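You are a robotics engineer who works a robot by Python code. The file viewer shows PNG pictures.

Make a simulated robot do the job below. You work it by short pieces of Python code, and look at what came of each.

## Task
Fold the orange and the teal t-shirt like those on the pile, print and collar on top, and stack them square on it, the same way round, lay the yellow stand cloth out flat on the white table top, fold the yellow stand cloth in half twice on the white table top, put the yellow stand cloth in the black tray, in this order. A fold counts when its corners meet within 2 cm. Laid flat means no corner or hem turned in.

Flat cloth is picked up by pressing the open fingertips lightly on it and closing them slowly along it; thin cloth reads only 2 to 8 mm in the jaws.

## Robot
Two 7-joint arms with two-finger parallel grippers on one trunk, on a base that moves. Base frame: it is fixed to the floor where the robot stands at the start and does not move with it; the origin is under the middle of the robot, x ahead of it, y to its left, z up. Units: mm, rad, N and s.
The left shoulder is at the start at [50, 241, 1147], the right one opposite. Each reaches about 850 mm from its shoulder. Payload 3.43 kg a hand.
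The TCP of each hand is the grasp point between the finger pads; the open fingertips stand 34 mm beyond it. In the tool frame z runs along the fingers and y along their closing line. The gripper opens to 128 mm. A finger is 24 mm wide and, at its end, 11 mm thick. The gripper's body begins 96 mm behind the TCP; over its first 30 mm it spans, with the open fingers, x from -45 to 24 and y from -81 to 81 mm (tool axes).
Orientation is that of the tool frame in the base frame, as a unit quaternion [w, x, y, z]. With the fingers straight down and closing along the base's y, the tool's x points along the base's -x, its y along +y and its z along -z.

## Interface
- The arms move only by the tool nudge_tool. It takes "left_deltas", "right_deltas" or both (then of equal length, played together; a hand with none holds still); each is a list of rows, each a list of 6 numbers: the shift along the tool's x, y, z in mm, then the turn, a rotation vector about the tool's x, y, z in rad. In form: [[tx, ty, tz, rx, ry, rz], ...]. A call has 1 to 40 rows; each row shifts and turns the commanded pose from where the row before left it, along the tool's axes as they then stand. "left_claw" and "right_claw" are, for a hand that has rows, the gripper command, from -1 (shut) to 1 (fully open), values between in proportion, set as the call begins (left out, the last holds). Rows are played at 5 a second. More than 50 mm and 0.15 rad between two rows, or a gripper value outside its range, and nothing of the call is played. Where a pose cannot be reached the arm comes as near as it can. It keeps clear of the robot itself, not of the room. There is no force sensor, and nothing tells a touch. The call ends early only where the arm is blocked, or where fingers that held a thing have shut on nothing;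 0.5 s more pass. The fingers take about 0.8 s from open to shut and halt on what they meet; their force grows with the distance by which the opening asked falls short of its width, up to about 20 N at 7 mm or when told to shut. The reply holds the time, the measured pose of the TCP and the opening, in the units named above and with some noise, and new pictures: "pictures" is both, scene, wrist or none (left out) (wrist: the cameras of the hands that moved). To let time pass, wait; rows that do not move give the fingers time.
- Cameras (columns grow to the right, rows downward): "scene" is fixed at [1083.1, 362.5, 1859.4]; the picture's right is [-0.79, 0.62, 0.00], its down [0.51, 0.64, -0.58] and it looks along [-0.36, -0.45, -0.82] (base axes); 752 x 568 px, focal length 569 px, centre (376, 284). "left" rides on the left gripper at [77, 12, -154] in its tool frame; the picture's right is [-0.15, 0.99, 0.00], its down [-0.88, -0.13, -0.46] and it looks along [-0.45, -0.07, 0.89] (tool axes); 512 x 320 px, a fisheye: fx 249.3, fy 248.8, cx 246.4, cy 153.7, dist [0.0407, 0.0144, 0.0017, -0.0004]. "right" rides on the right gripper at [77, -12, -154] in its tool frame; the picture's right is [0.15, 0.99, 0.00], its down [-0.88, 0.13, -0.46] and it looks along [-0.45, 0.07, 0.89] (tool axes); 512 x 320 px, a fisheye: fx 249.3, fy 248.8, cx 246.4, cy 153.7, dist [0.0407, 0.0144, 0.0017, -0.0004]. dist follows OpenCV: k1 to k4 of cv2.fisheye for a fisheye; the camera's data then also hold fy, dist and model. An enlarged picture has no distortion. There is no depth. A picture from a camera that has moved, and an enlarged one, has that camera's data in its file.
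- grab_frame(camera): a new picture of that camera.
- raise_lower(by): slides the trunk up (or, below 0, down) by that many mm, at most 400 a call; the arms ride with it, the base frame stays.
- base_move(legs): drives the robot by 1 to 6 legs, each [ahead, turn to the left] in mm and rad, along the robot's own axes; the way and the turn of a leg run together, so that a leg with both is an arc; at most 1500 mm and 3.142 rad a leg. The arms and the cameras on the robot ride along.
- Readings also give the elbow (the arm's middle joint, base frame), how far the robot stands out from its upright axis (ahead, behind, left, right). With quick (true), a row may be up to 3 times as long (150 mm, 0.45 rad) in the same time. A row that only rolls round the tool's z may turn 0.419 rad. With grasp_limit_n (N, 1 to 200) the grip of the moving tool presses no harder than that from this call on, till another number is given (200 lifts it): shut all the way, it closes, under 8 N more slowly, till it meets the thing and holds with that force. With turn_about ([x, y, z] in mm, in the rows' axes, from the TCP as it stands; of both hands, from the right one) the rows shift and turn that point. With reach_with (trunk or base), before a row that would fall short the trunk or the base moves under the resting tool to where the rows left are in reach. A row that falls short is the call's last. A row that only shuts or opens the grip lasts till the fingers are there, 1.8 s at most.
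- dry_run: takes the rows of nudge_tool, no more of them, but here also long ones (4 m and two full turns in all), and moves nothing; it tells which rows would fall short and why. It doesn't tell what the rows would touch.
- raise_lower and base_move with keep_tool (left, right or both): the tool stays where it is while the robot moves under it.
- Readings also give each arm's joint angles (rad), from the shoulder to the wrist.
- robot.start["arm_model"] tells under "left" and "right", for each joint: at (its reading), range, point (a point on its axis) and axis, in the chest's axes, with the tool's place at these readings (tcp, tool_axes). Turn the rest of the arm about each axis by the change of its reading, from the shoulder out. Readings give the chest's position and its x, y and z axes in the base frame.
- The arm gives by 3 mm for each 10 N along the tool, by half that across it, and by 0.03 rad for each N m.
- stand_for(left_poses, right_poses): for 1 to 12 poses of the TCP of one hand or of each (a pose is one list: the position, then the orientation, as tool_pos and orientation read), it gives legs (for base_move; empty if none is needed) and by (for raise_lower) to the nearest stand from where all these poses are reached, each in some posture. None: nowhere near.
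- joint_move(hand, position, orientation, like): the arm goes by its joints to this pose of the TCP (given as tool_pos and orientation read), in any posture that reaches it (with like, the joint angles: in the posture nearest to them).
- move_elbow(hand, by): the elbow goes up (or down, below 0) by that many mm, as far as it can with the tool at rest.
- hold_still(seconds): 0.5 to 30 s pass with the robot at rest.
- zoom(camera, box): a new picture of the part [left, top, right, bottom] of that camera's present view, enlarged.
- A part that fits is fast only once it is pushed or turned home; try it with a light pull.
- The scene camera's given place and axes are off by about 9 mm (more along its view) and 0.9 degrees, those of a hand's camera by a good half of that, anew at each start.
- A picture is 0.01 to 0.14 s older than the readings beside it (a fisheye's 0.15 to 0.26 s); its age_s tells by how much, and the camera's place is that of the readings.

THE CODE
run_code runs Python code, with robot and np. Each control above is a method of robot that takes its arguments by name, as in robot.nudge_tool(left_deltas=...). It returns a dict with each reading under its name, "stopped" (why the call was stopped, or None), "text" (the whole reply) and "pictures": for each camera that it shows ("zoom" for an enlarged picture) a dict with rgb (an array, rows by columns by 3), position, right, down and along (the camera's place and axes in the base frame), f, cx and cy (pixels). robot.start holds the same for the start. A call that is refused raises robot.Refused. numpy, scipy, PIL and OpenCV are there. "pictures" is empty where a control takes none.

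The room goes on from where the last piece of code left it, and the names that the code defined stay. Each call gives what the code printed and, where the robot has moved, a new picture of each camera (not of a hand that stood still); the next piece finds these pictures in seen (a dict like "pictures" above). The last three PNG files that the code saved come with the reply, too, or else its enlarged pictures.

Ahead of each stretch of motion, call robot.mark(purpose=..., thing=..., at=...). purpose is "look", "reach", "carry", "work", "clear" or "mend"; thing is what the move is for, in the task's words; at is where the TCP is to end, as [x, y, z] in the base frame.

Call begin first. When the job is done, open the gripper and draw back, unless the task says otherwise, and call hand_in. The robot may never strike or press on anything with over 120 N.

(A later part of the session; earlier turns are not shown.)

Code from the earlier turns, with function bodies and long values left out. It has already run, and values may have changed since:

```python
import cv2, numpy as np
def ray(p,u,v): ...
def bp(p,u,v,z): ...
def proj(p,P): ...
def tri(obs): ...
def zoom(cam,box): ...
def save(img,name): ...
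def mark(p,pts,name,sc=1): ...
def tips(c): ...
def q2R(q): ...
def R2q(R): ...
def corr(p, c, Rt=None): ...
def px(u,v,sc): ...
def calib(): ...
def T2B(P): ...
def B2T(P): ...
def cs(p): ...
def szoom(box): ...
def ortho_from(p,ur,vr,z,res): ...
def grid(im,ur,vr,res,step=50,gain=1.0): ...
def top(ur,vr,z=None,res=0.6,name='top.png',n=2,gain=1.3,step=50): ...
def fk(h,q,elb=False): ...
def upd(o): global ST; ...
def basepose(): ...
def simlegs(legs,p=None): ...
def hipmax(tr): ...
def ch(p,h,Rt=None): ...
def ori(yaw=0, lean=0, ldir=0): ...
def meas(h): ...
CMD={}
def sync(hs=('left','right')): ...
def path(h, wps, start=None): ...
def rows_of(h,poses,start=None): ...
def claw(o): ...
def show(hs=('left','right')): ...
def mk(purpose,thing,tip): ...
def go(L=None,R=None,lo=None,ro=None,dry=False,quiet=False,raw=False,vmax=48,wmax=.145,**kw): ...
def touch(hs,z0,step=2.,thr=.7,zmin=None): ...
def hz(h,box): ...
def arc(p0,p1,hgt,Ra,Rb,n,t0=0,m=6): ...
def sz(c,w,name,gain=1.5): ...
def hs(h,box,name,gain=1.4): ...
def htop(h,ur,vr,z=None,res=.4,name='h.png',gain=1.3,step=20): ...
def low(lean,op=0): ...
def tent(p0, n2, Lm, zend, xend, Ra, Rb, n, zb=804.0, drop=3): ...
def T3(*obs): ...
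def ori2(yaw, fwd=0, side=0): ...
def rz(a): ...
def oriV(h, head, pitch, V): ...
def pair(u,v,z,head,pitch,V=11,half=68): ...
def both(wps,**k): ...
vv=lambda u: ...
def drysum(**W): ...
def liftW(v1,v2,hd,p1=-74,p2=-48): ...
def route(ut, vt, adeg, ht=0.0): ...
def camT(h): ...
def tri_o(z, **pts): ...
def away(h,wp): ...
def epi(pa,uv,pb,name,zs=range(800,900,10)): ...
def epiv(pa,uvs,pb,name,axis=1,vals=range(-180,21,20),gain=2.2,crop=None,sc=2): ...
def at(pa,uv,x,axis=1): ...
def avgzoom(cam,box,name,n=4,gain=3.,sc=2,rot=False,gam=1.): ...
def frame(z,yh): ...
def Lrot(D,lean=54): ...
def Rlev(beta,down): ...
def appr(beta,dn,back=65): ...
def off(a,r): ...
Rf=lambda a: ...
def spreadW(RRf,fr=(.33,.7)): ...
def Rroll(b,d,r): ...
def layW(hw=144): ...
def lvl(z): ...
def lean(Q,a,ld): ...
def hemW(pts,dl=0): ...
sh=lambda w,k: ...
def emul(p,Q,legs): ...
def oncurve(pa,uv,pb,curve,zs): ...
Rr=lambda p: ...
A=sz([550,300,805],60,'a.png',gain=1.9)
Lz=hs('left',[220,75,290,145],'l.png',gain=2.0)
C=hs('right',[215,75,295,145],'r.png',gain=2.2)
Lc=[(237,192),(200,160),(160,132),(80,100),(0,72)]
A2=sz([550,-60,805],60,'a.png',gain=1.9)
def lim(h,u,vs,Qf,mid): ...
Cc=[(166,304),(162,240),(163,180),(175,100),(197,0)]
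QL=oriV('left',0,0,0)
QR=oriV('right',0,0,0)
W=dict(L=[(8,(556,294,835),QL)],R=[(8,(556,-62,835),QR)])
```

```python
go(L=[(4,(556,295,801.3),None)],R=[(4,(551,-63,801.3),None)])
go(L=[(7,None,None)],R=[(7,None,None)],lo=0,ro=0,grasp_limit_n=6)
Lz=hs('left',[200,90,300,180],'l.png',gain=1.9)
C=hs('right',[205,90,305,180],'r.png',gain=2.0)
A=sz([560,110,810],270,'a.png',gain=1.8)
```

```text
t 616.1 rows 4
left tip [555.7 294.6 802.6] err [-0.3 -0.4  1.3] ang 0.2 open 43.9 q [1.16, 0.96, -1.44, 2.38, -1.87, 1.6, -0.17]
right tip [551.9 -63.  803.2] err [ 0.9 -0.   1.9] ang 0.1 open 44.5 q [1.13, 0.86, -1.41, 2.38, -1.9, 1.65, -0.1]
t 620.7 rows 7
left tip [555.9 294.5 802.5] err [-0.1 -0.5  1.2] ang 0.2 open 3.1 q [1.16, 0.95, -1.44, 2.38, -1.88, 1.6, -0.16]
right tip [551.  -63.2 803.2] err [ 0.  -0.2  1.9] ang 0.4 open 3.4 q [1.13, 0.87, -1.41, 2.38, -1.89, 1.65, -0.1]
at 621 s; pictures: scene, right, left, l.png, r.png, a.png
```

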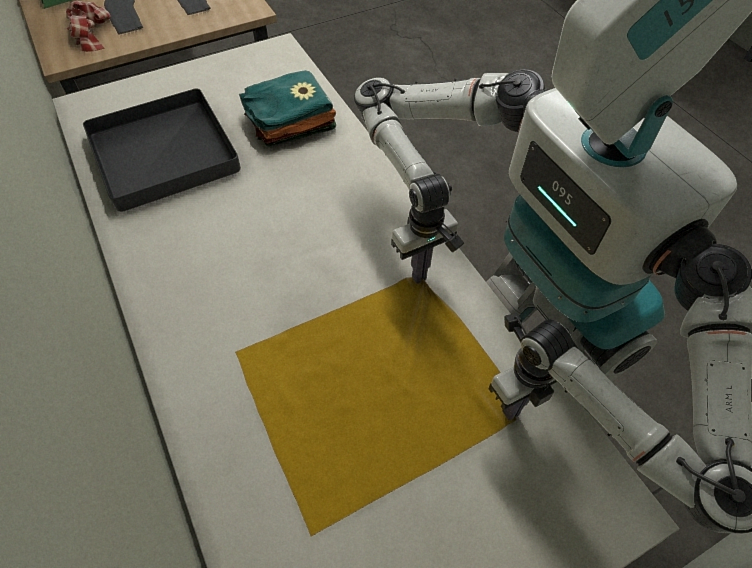

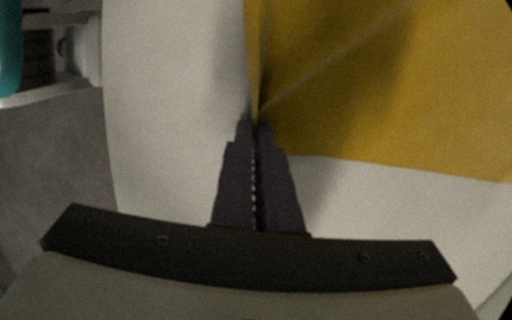

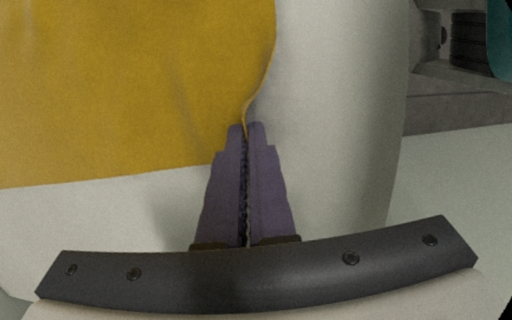

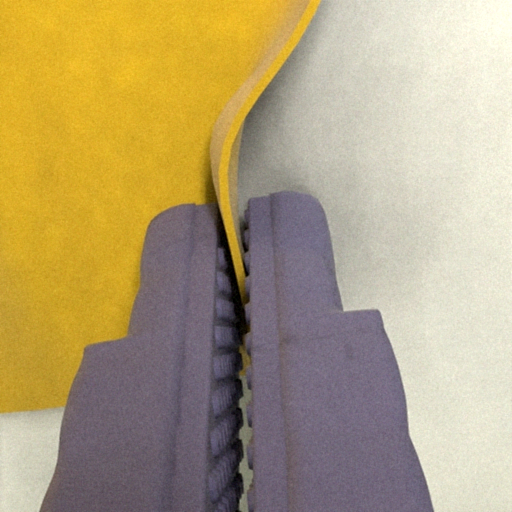

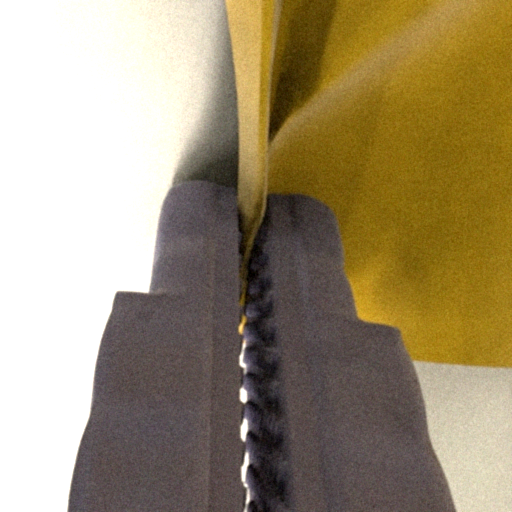

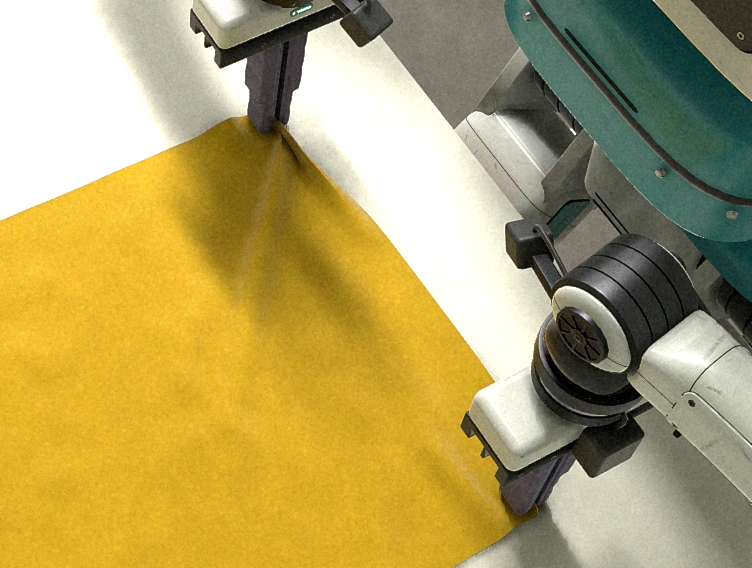

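```python
vc=137;hf=177
W=both([(2,553.5,116,803,0,0),(6,553,122,850,0,0),(11,545,135,925,0,4),(16,535,vc,990,0,10),(18,545,vc,995,0,12)],V=0,half=hf)
W['L'][0]=(2,CMD['left'][0]+[0,0,2],None);W['R'][0]=(2,CMD['right'][0]+[0,0,2],None)
s=drysum(**W);print(s)
if 'every' in s:
    mk('work','yellow stand cloth',(545,vc,995))
    go(**W,lo=0,ro=0,grasp_limit_n=15)
    top((450,900),(-160,400),z=802,res=0.8,name='y0.png',gain=1.6)
    A=sz([600,130,880],330,'a.png',gain=1.8)
```

```text
every row is in reach
t 624.8 rows 18
left tip [545.1 313.9 994.7] err [ 0.1 -0.1 -0.3] ang 0.4 open 2.4 q [1.75, 0.95, -1.35, 2.18, -1.06, 1.87, -0.23]
right tip [545.1 -40.8 994.9] err [ 0.1 -0.8 -0.1] ang 0.3 open 2.7 q [1.75, 0.73, -1.35, 2.13, -1.06, 1.8, -0.07]
at 625 s; pictures: scene, right, left, y0.png, a.png
```

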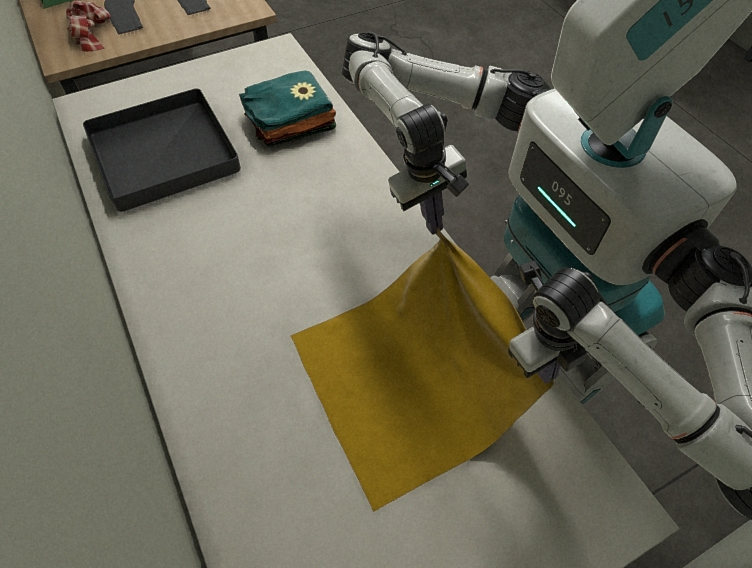

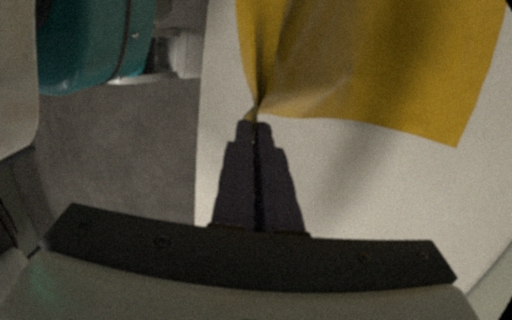

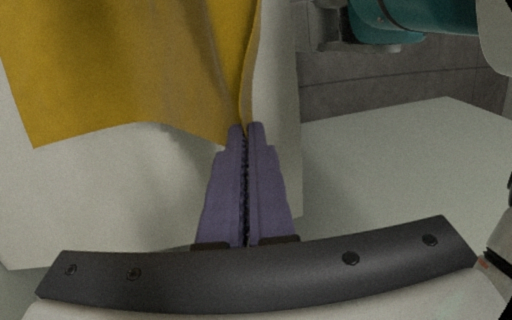

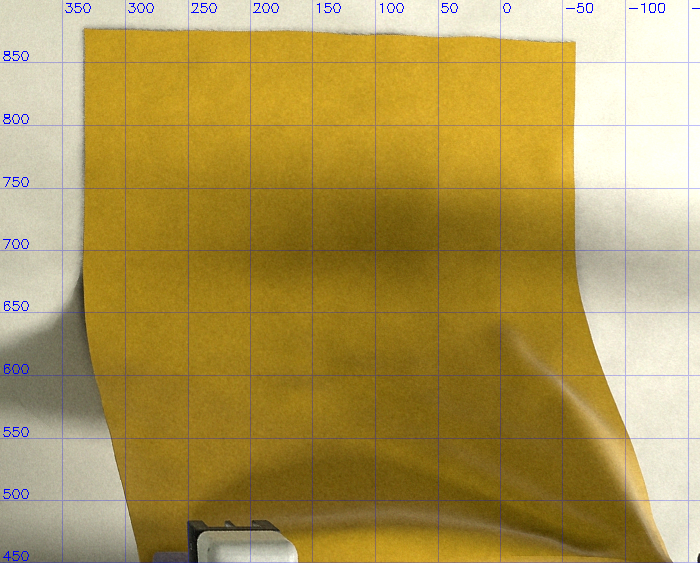

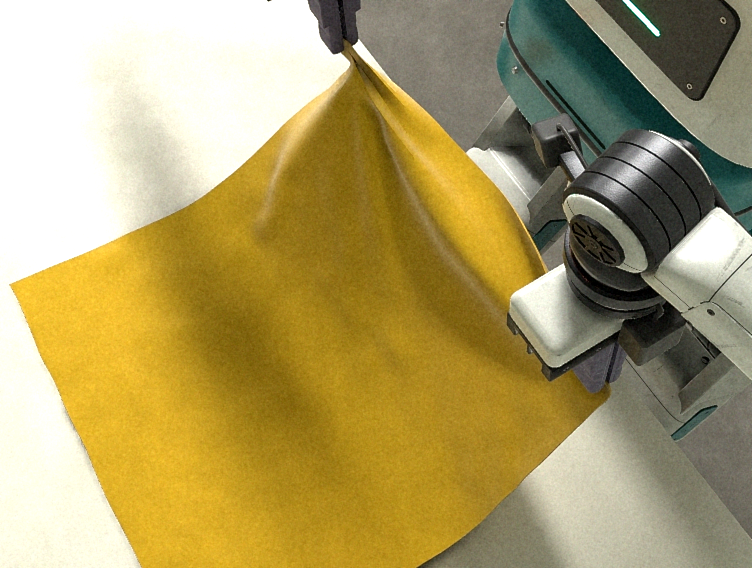

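```python
Lz=hs('left',[190,70,310,170],'l.png',gain=2.0)
C=hs('right',[195,70,315,170],'r.png',gain=2.2)
A=sz([545,-40,980],70,'a.png',gain=1.9)
```

```text
at 625 s; pictures: l.png, r.png, a.png
```

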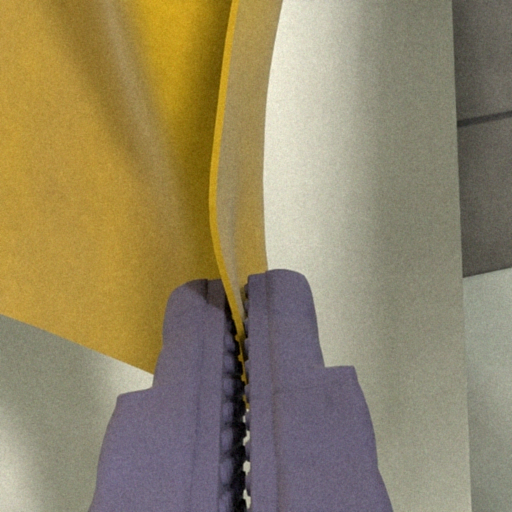

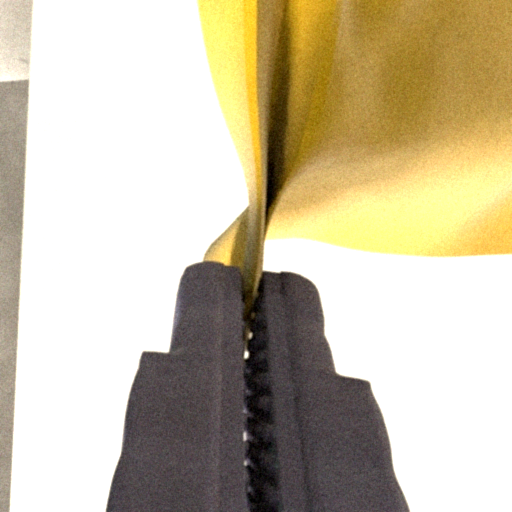

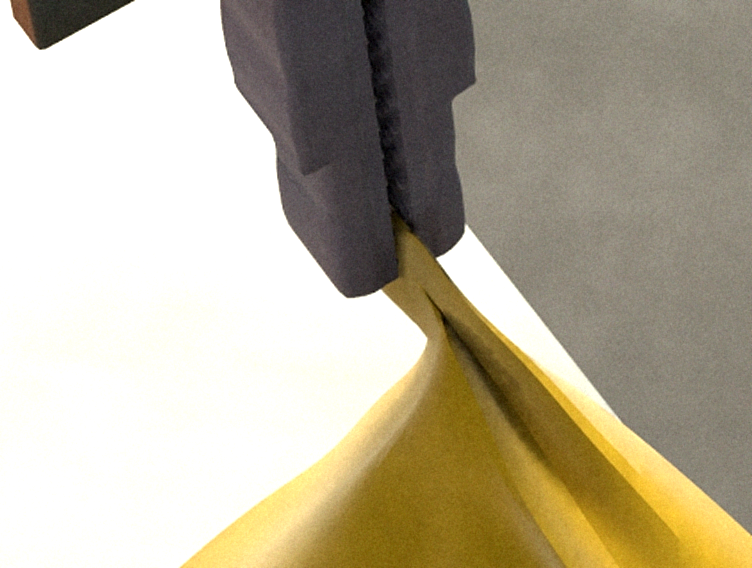

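```python
W=both([(5,515,vc+2,1050,0,10),(7,520,vc+2,1052,0,12),(11,575,vc+2,1005,0,16),(16,655,vc+2,915,0,22)],V=0,half=hf)
s=drysum(**W);print(s)
if 'every' in s:
    mk('work','yellow stand cloth',(655,vc,915))
    go(**W)
    top((450,900),(-160,400),z=802,res=0.8,name='y0.png',gain=1.6)
    htop('left',(500,860),(200,400),z=802,res=0.5,name='l.png',gain=1.8)
    htop('right',(500,860),(-130,70),z=802,res=0.5,name='r.png',gain=2.0)
```

```text
every row is in reach
t 628.9 rows 16
left tip [654.9 316.1 914.4] err [-0.1  0.1 -0.6] ang 0.4 open 2.4 q [1.63, 0.73, -1.6, 1.61, -1.22, 1.83, -0.64]
right tip [655.  -38.5 915.2] err [ 0.  -0.5  0.2] ang 0.2 open 2.7 q [1.59, 0.55, -1.53, 1.57, -1.22, 1.81, -0.5]
at 629 s; pictures: scene, right, left, y0.png, l.png, r.png
```

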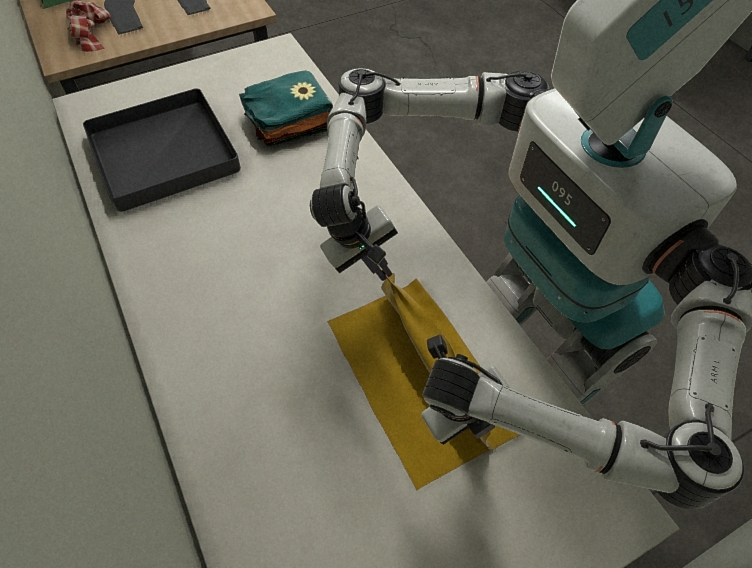

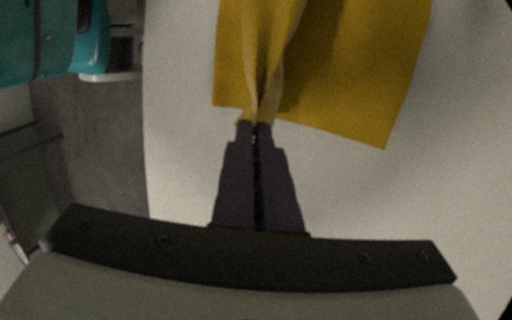

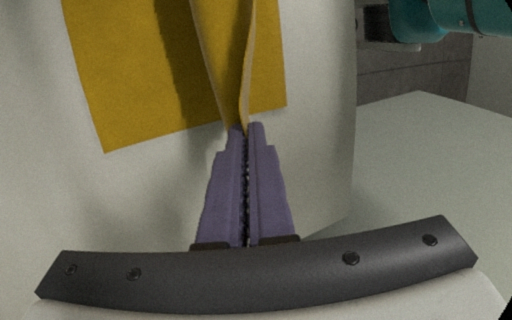

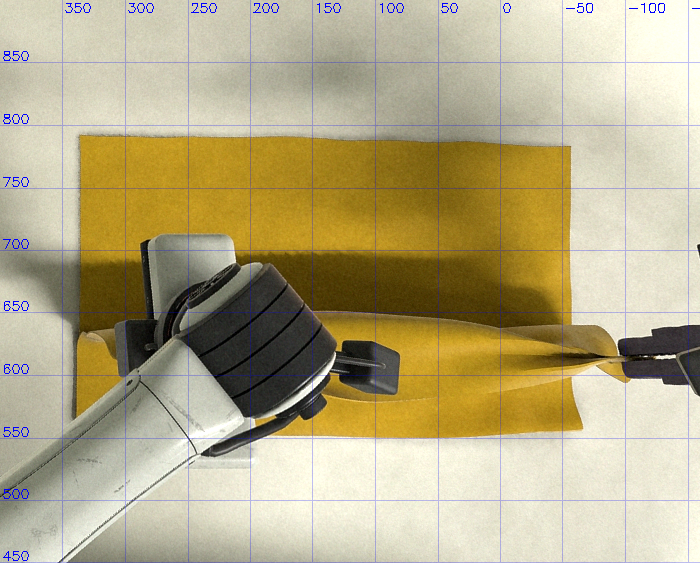

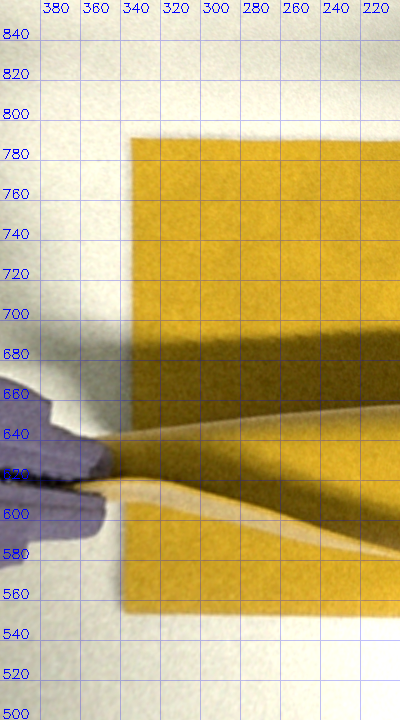

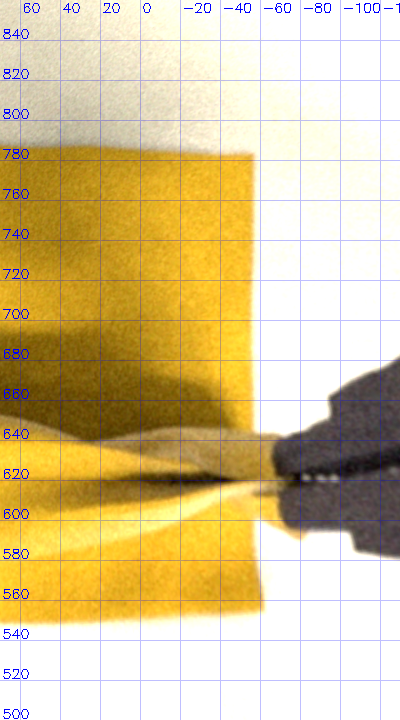

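```python
hf=178.5;vc=139.5
W=both([(4,710,vc,862,0,25),(8,745,vc,830,0,27)],V=0,half=hf)
s=drysum(**W);print(s)
if 'every' in s:
    mk('work','yellow stand cloth',(745,vc,830))
    go(**W)
    Lz=hs('left',[150,40,330,200],'l.png',gain=2.0)
    C=hs('right',[170,40,350,200],'r.png',gain=2.2)
    A=sz([720,130,820],300,'a.png',gain=1.8)
```

```text
every row is in reach
t 631.0 rows 8
left tip [744.3 317.8 828.5] err [-0.7 -0.2 -1.5] ang 0.3 open 2.4 q [1.49, 0.4, -1.7, 0.92, -1.3, 1.81, -1.04]
right tip [745.2 -39.2 829.6] err [ 0.2 -0.2 -0.4] ang 0.2 open 2.7 q [1.46, 0.24, -1.61, 0.85, -1.33, 1.83, -0.94]
at 632 s; pictures: scene, right, left, l.png, r.png, a.png
```

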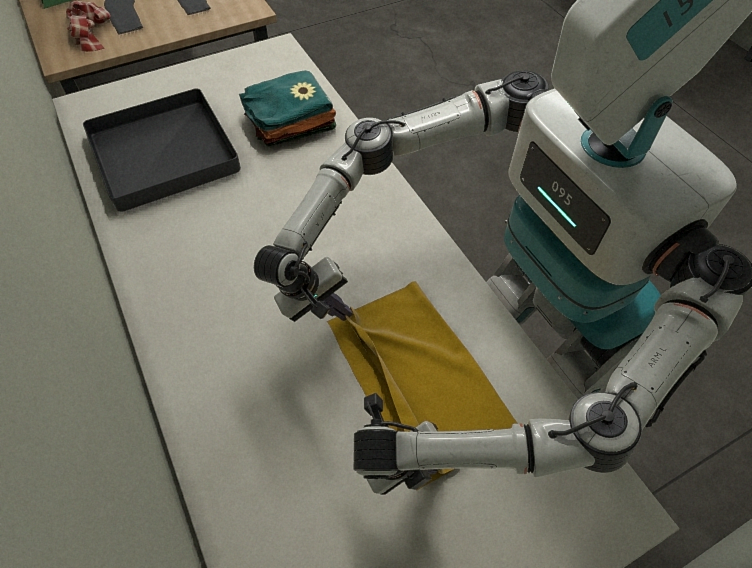

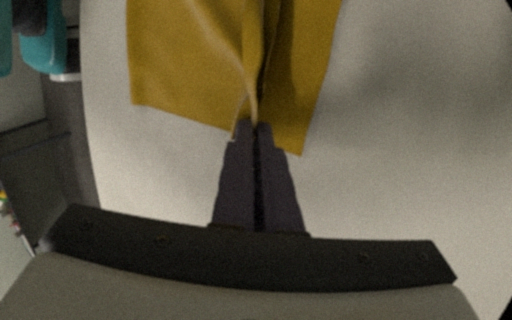

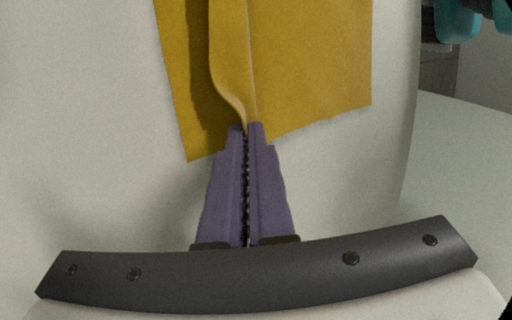

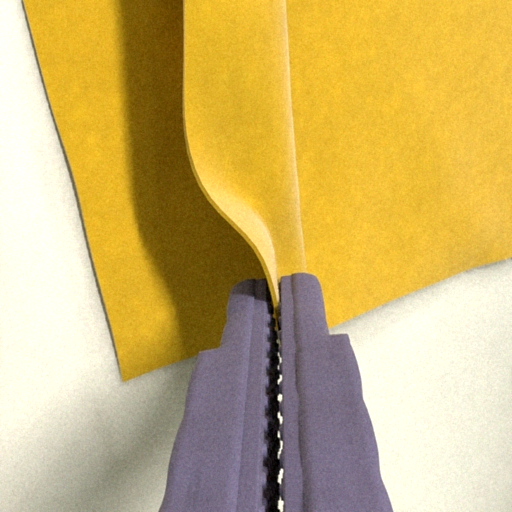

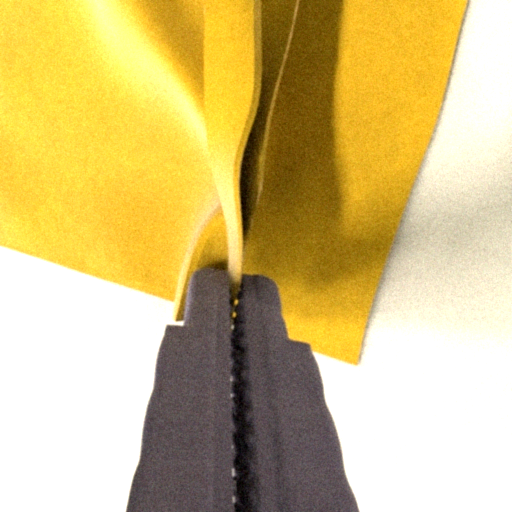

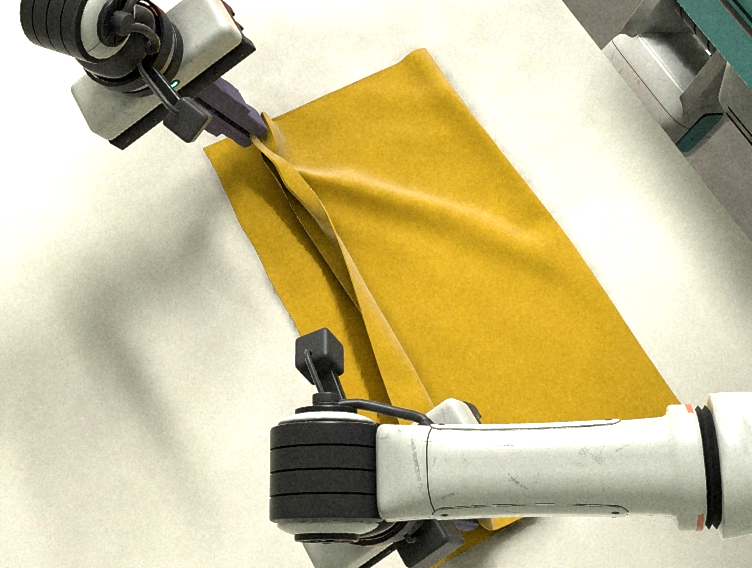

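```python
A=sz([745,-10,825],90,'a.png',gain=1.9)
C=hs('right',[200,20,320,160],'r.png',gain=2.2)
Lz=hs('left',[150,0,330,120],'l.png',gain=2.0)
```

```text
at 632 s; pictures: a.png, r.png, l.png
```

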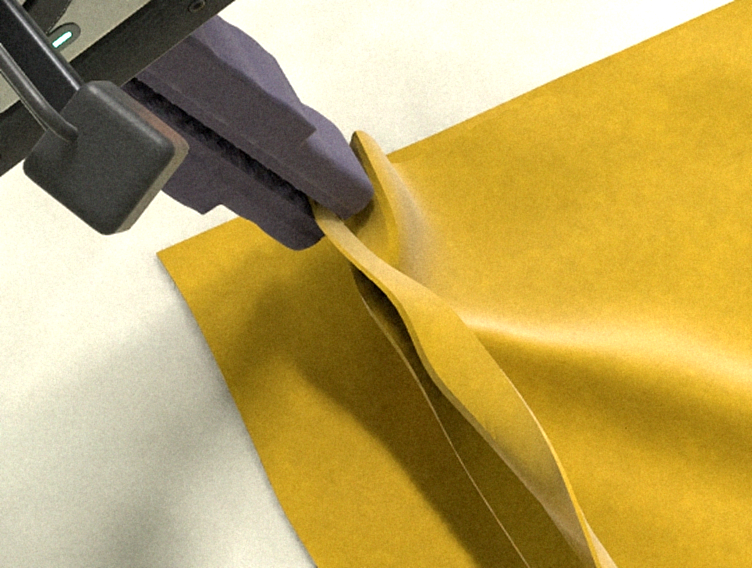

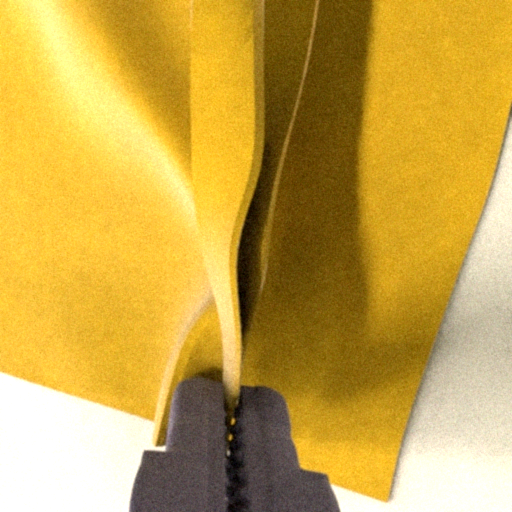

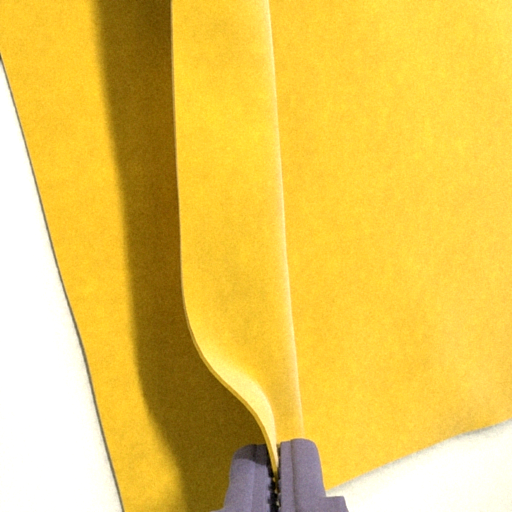

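```python
W=dict(L=[(5,(758,318,823),oriV('left',0,26,0))],R=[(5,(774,-39,826),oriV('right',0,22,0))])
s=drysum(**W);print(s)
if 'every' in s:
    mk('work','yellow stand cloth',(774,-39,826))
    go(**W)
    A=sz([745,40,825],150,'a.png',gain=1.9)
    C=hs('right',[170,20,330,180],'r.png',gain=2.2)
    Lz=hs('left',[160,20,320,180],'l.png',gain=2.0)
```

```text
every row is in reach
t 633.5 rows 5
left tip [756.8 318.3 821.9] err [-1.2  0.3 -1.1] ang 0.6 open 2.4 q [1.48, 0.35, -1.7, 0.81, -1.31, 1.81, -1.1]
right tip [774.3 -39.7 826. ] err [ 0.3 -0.7 -0. ] ang 0.1 open 2.7 q [1.47, 0.21, -1.62, 0.77, -1.38, 1.78, -0.99]
at 634 s; pictures: scene, right, left, a.png, r.png, l.png
```

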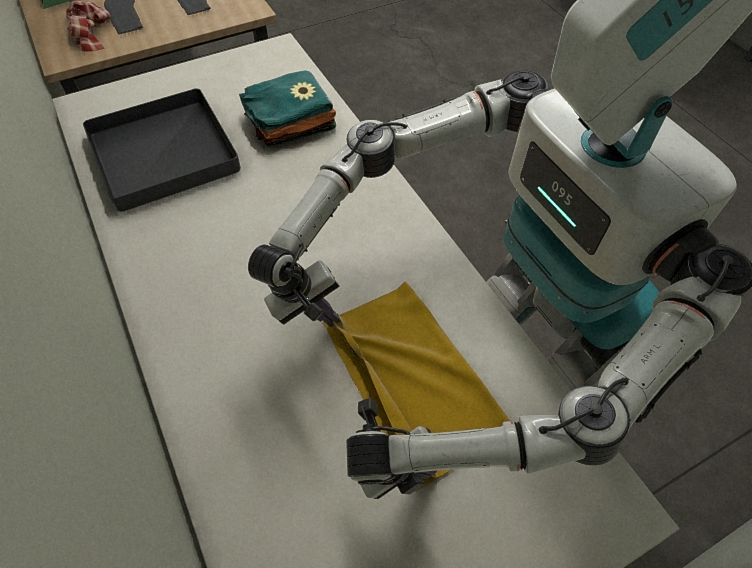

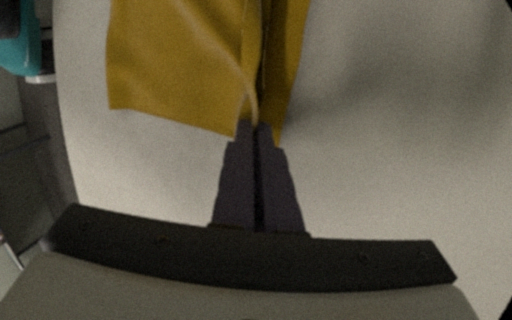

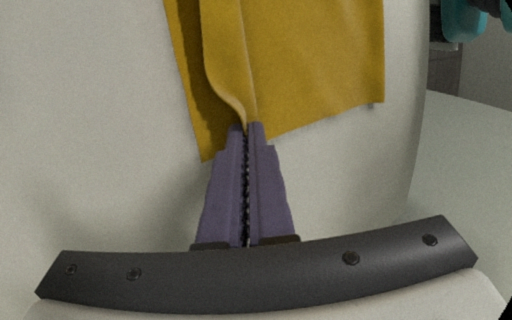

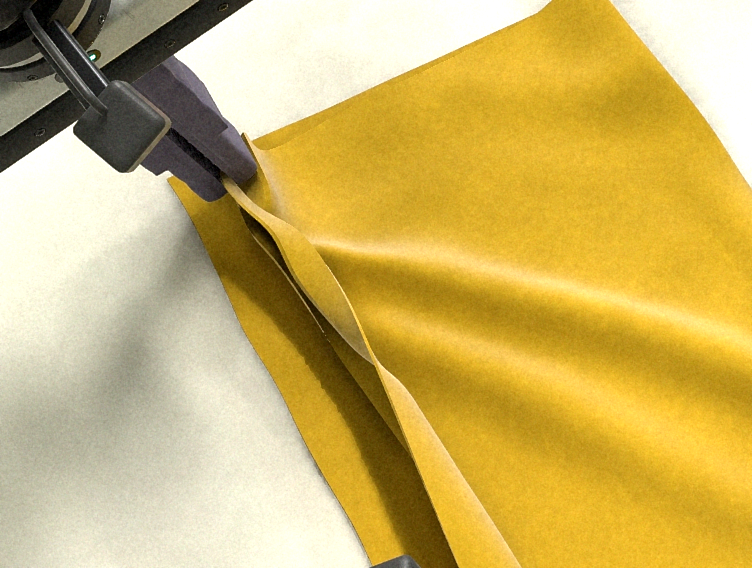

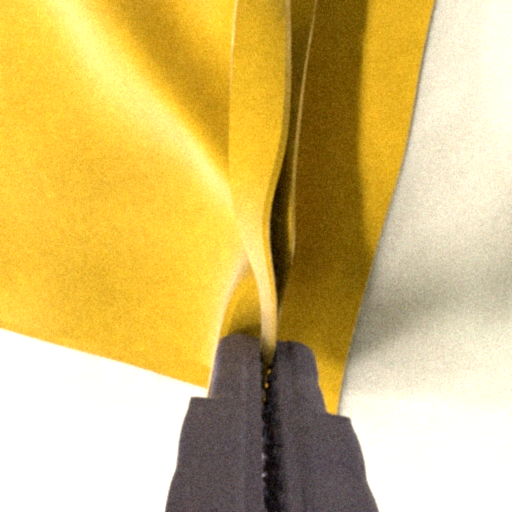

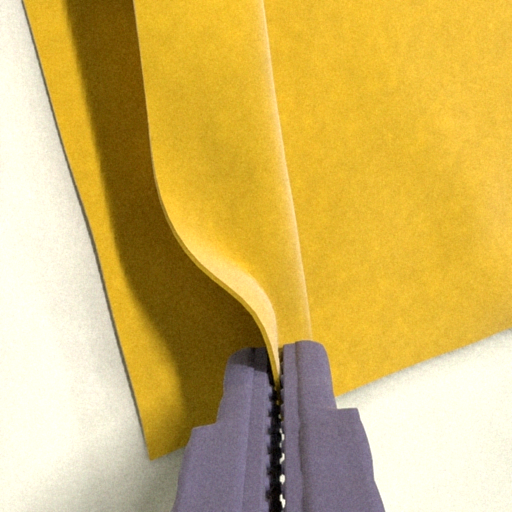

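```python
top((500,860),(-130,400),z=804,res=0.6,name='y0.png',gain=1.7)
htop('left',(520,840),(180,380),z=804,res=0.4,name='l.png',gain=1.9)
htop('right',(520,840),(-110,90),z=804,res=0.4,name='r.png',gain=2.1)
print('peak',T3((A,244,132),(C,207,397)))
```

```text
peak (array([760.6, -47.9, 830.2]), [np.float64(0.5), np.float64(0.5)])
at 634 s; pictures: y0.png, l.png, r.png
```

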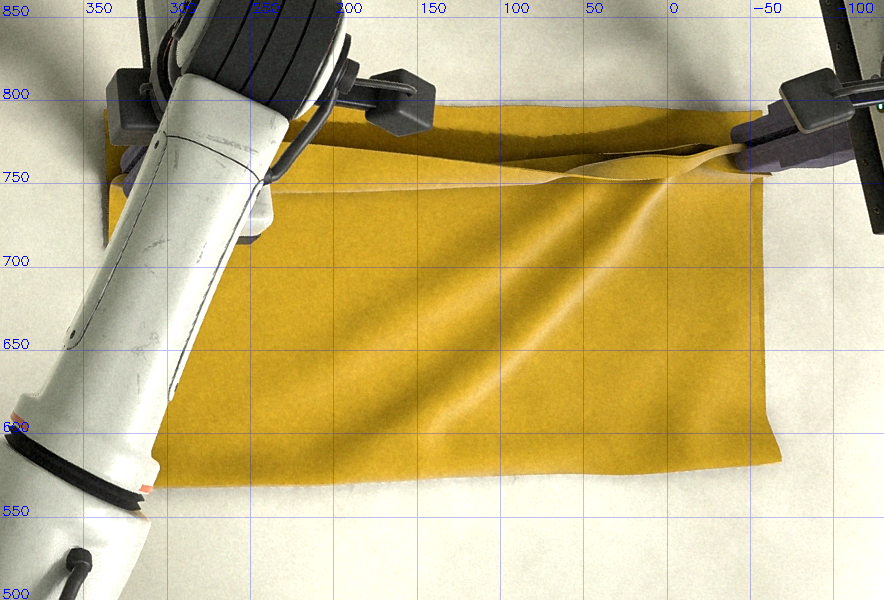

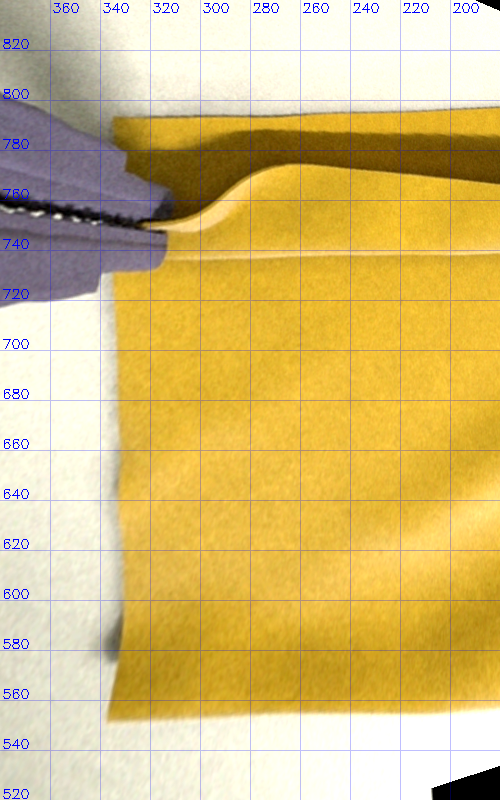

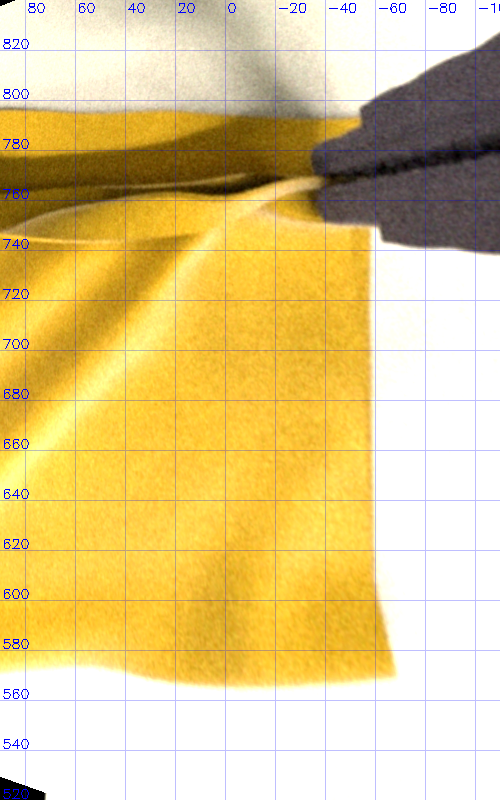

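```python
A=sz([590,-50,815],70,'a.png',gain=1.9)
C=hs('right',[90,70,170,130],'r.png',gain=2.2)
Lz=hs('left',[330,70,410,130],'l.png',gain=2.0)
for P in (A,C,Lz): print(B2T(P['position']).round(0))
```

```text
[1004.  542. 1843.]
[ 832.   37. 1003.]
[828. 241. 987.]
at 634 s; pictures: a.png, r.png, l.png
```

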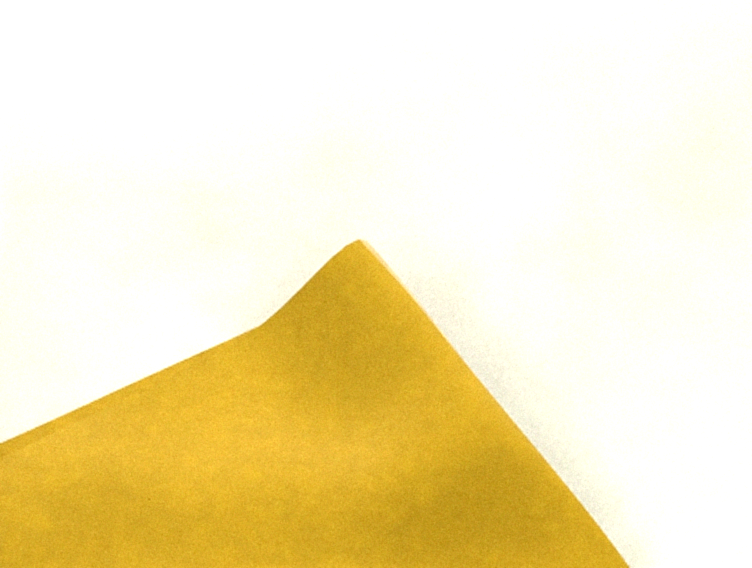

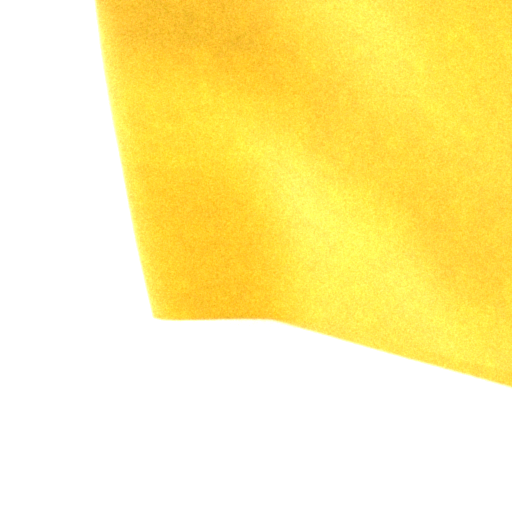

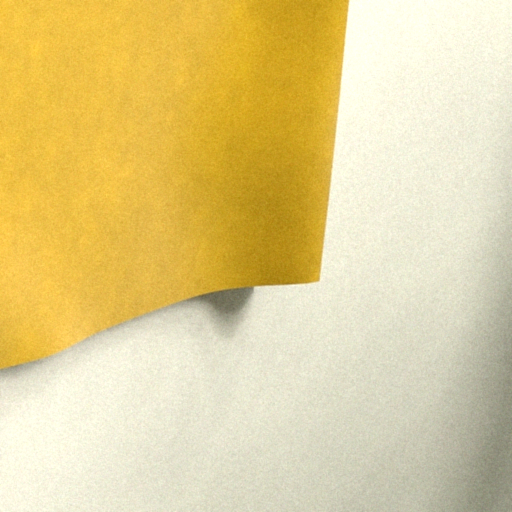

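```python
print('fold top R',T3((A,358,240),(C,155,318)))
print('ramp start R',T3((A,262,325),(C,275,320)))
print(at(Lz,(253,290),801,2),at(Lz,(320,281),815,2),at(Lz,(320,281),822,2))
A=sz([600,330,815],110,'a.png',gain=1.9)
```

```text
fold top R (array([589.3, -60.4, 818.5]), [np.float64(0.5), np.float64(0.5)])
ramp start R (array([613.2, -57.3, 808. ]), [np.float64(0.6), np.float64(0.6)])
[570.4 336.  801. ] [567.1 332.2 815. ] [577.7 328.5 822. ]
at 634 s; pictures: a.png
```

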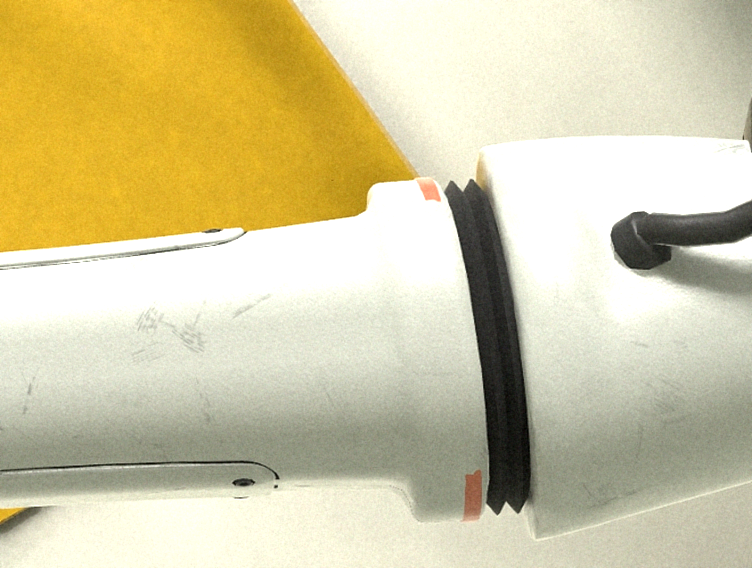

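```python
W=dict(R=[(4,(735,-39,850),oriV('right',0,26,0)),(7,(738,-39,828),oriV('right',0,29,0)),(9,(745,-39,821),oriV('right',0,29,0))])
s=drysum(**W);print(s)
if 'every' in s:
    mk('mend','yellow stand cloth',(745,-39,821))
    go(**W)
    top((500,860),(-130,400),z=804,res=0.6,name='y0.png',gain=1.7)
    A=sz([745,0,825],110,'a.png',gain=1.9)
    C=hs('right',[170,20,330,180],'r.png',gain=2.2)
```

```text
every row is in reach
t 635.8 rows 9
right tip [745.  -39.4 820.6] err [ 0.  -0.4 -0.4] ang 0.4 open 2.7 q [1.44, 0.2, -1.62, 0.75, -1.33, 1.85, -1.0]
at 636 s; pictures: scene, right, y0.png, a.png, r.png
```

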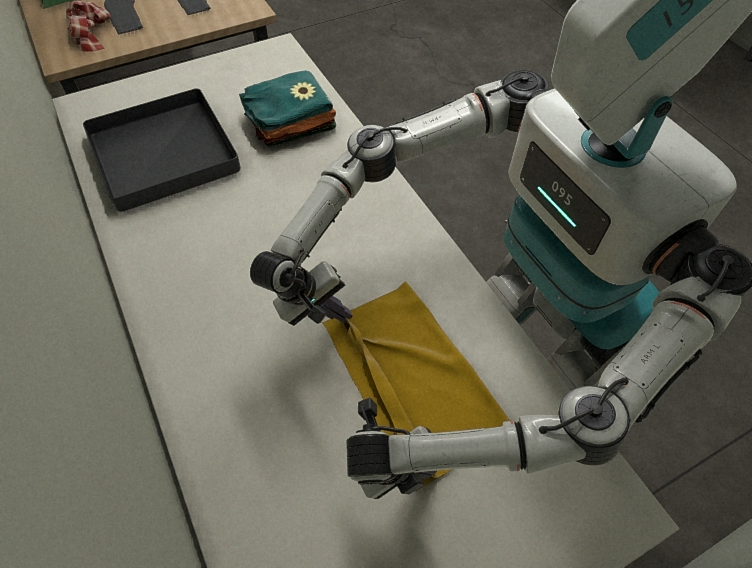

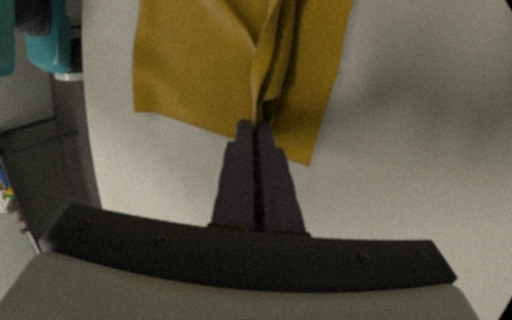

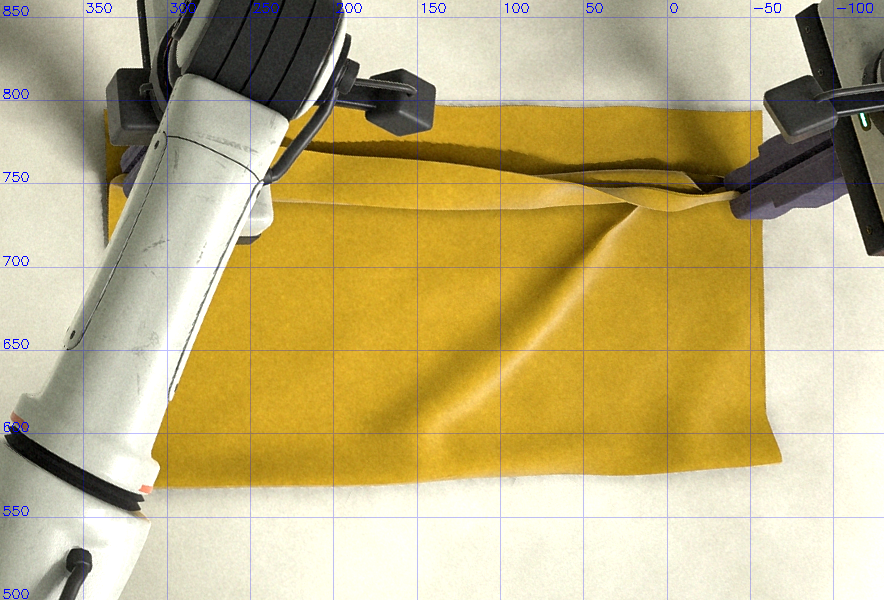

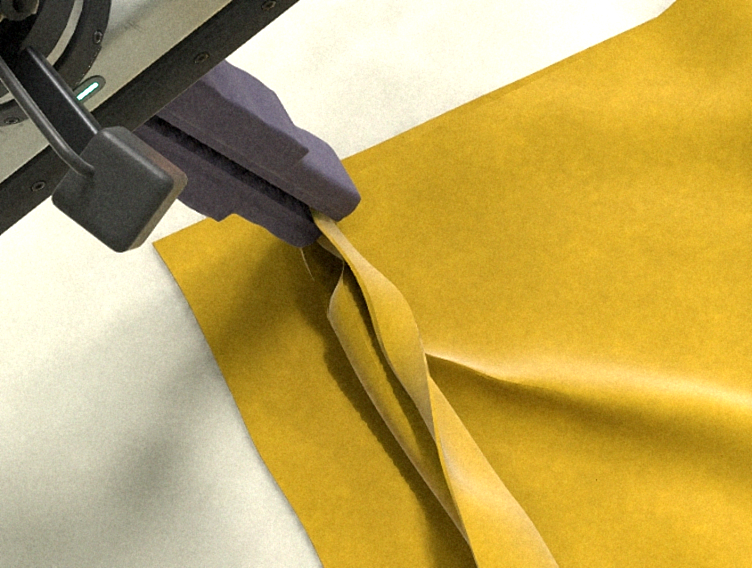

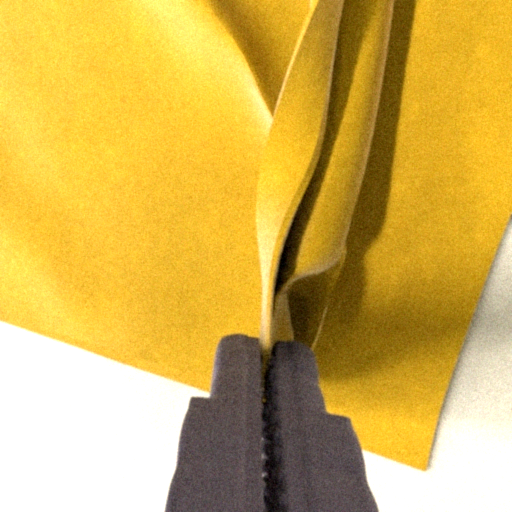

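```python
W=dict(R=[(2,None,None),(5,(756,-41,840),None),(8,(765,-45,880),oriV('right',0,15,0))])
s=drysum(**W);print(s)
if 'every' in s:
    mk('mend','yellow stand cloth',(765,-45,880))
    go(**W,ro=30)
    top((500,860),(-130,400),z=804,res=0.6,name='y0.png',gain=1.7)
    A=sz([760,0,815],110,'a.png',gain=1.9)
    C=hs('right',[190,10,340,160],'r.png',gain=2.2)
```

```text
every row is in reach
t 638.5 rows 8
right tip [764.8 -45.1 880.8] err [-0.2 -0.1  0.8] ang 0.4 open 29.6 q [1.58, 0.39, -1.6, 1.15, -1.38, 1.74, -0.8]
at 638 s; pictures: scene, right, y0.png, a.png, r.png
```

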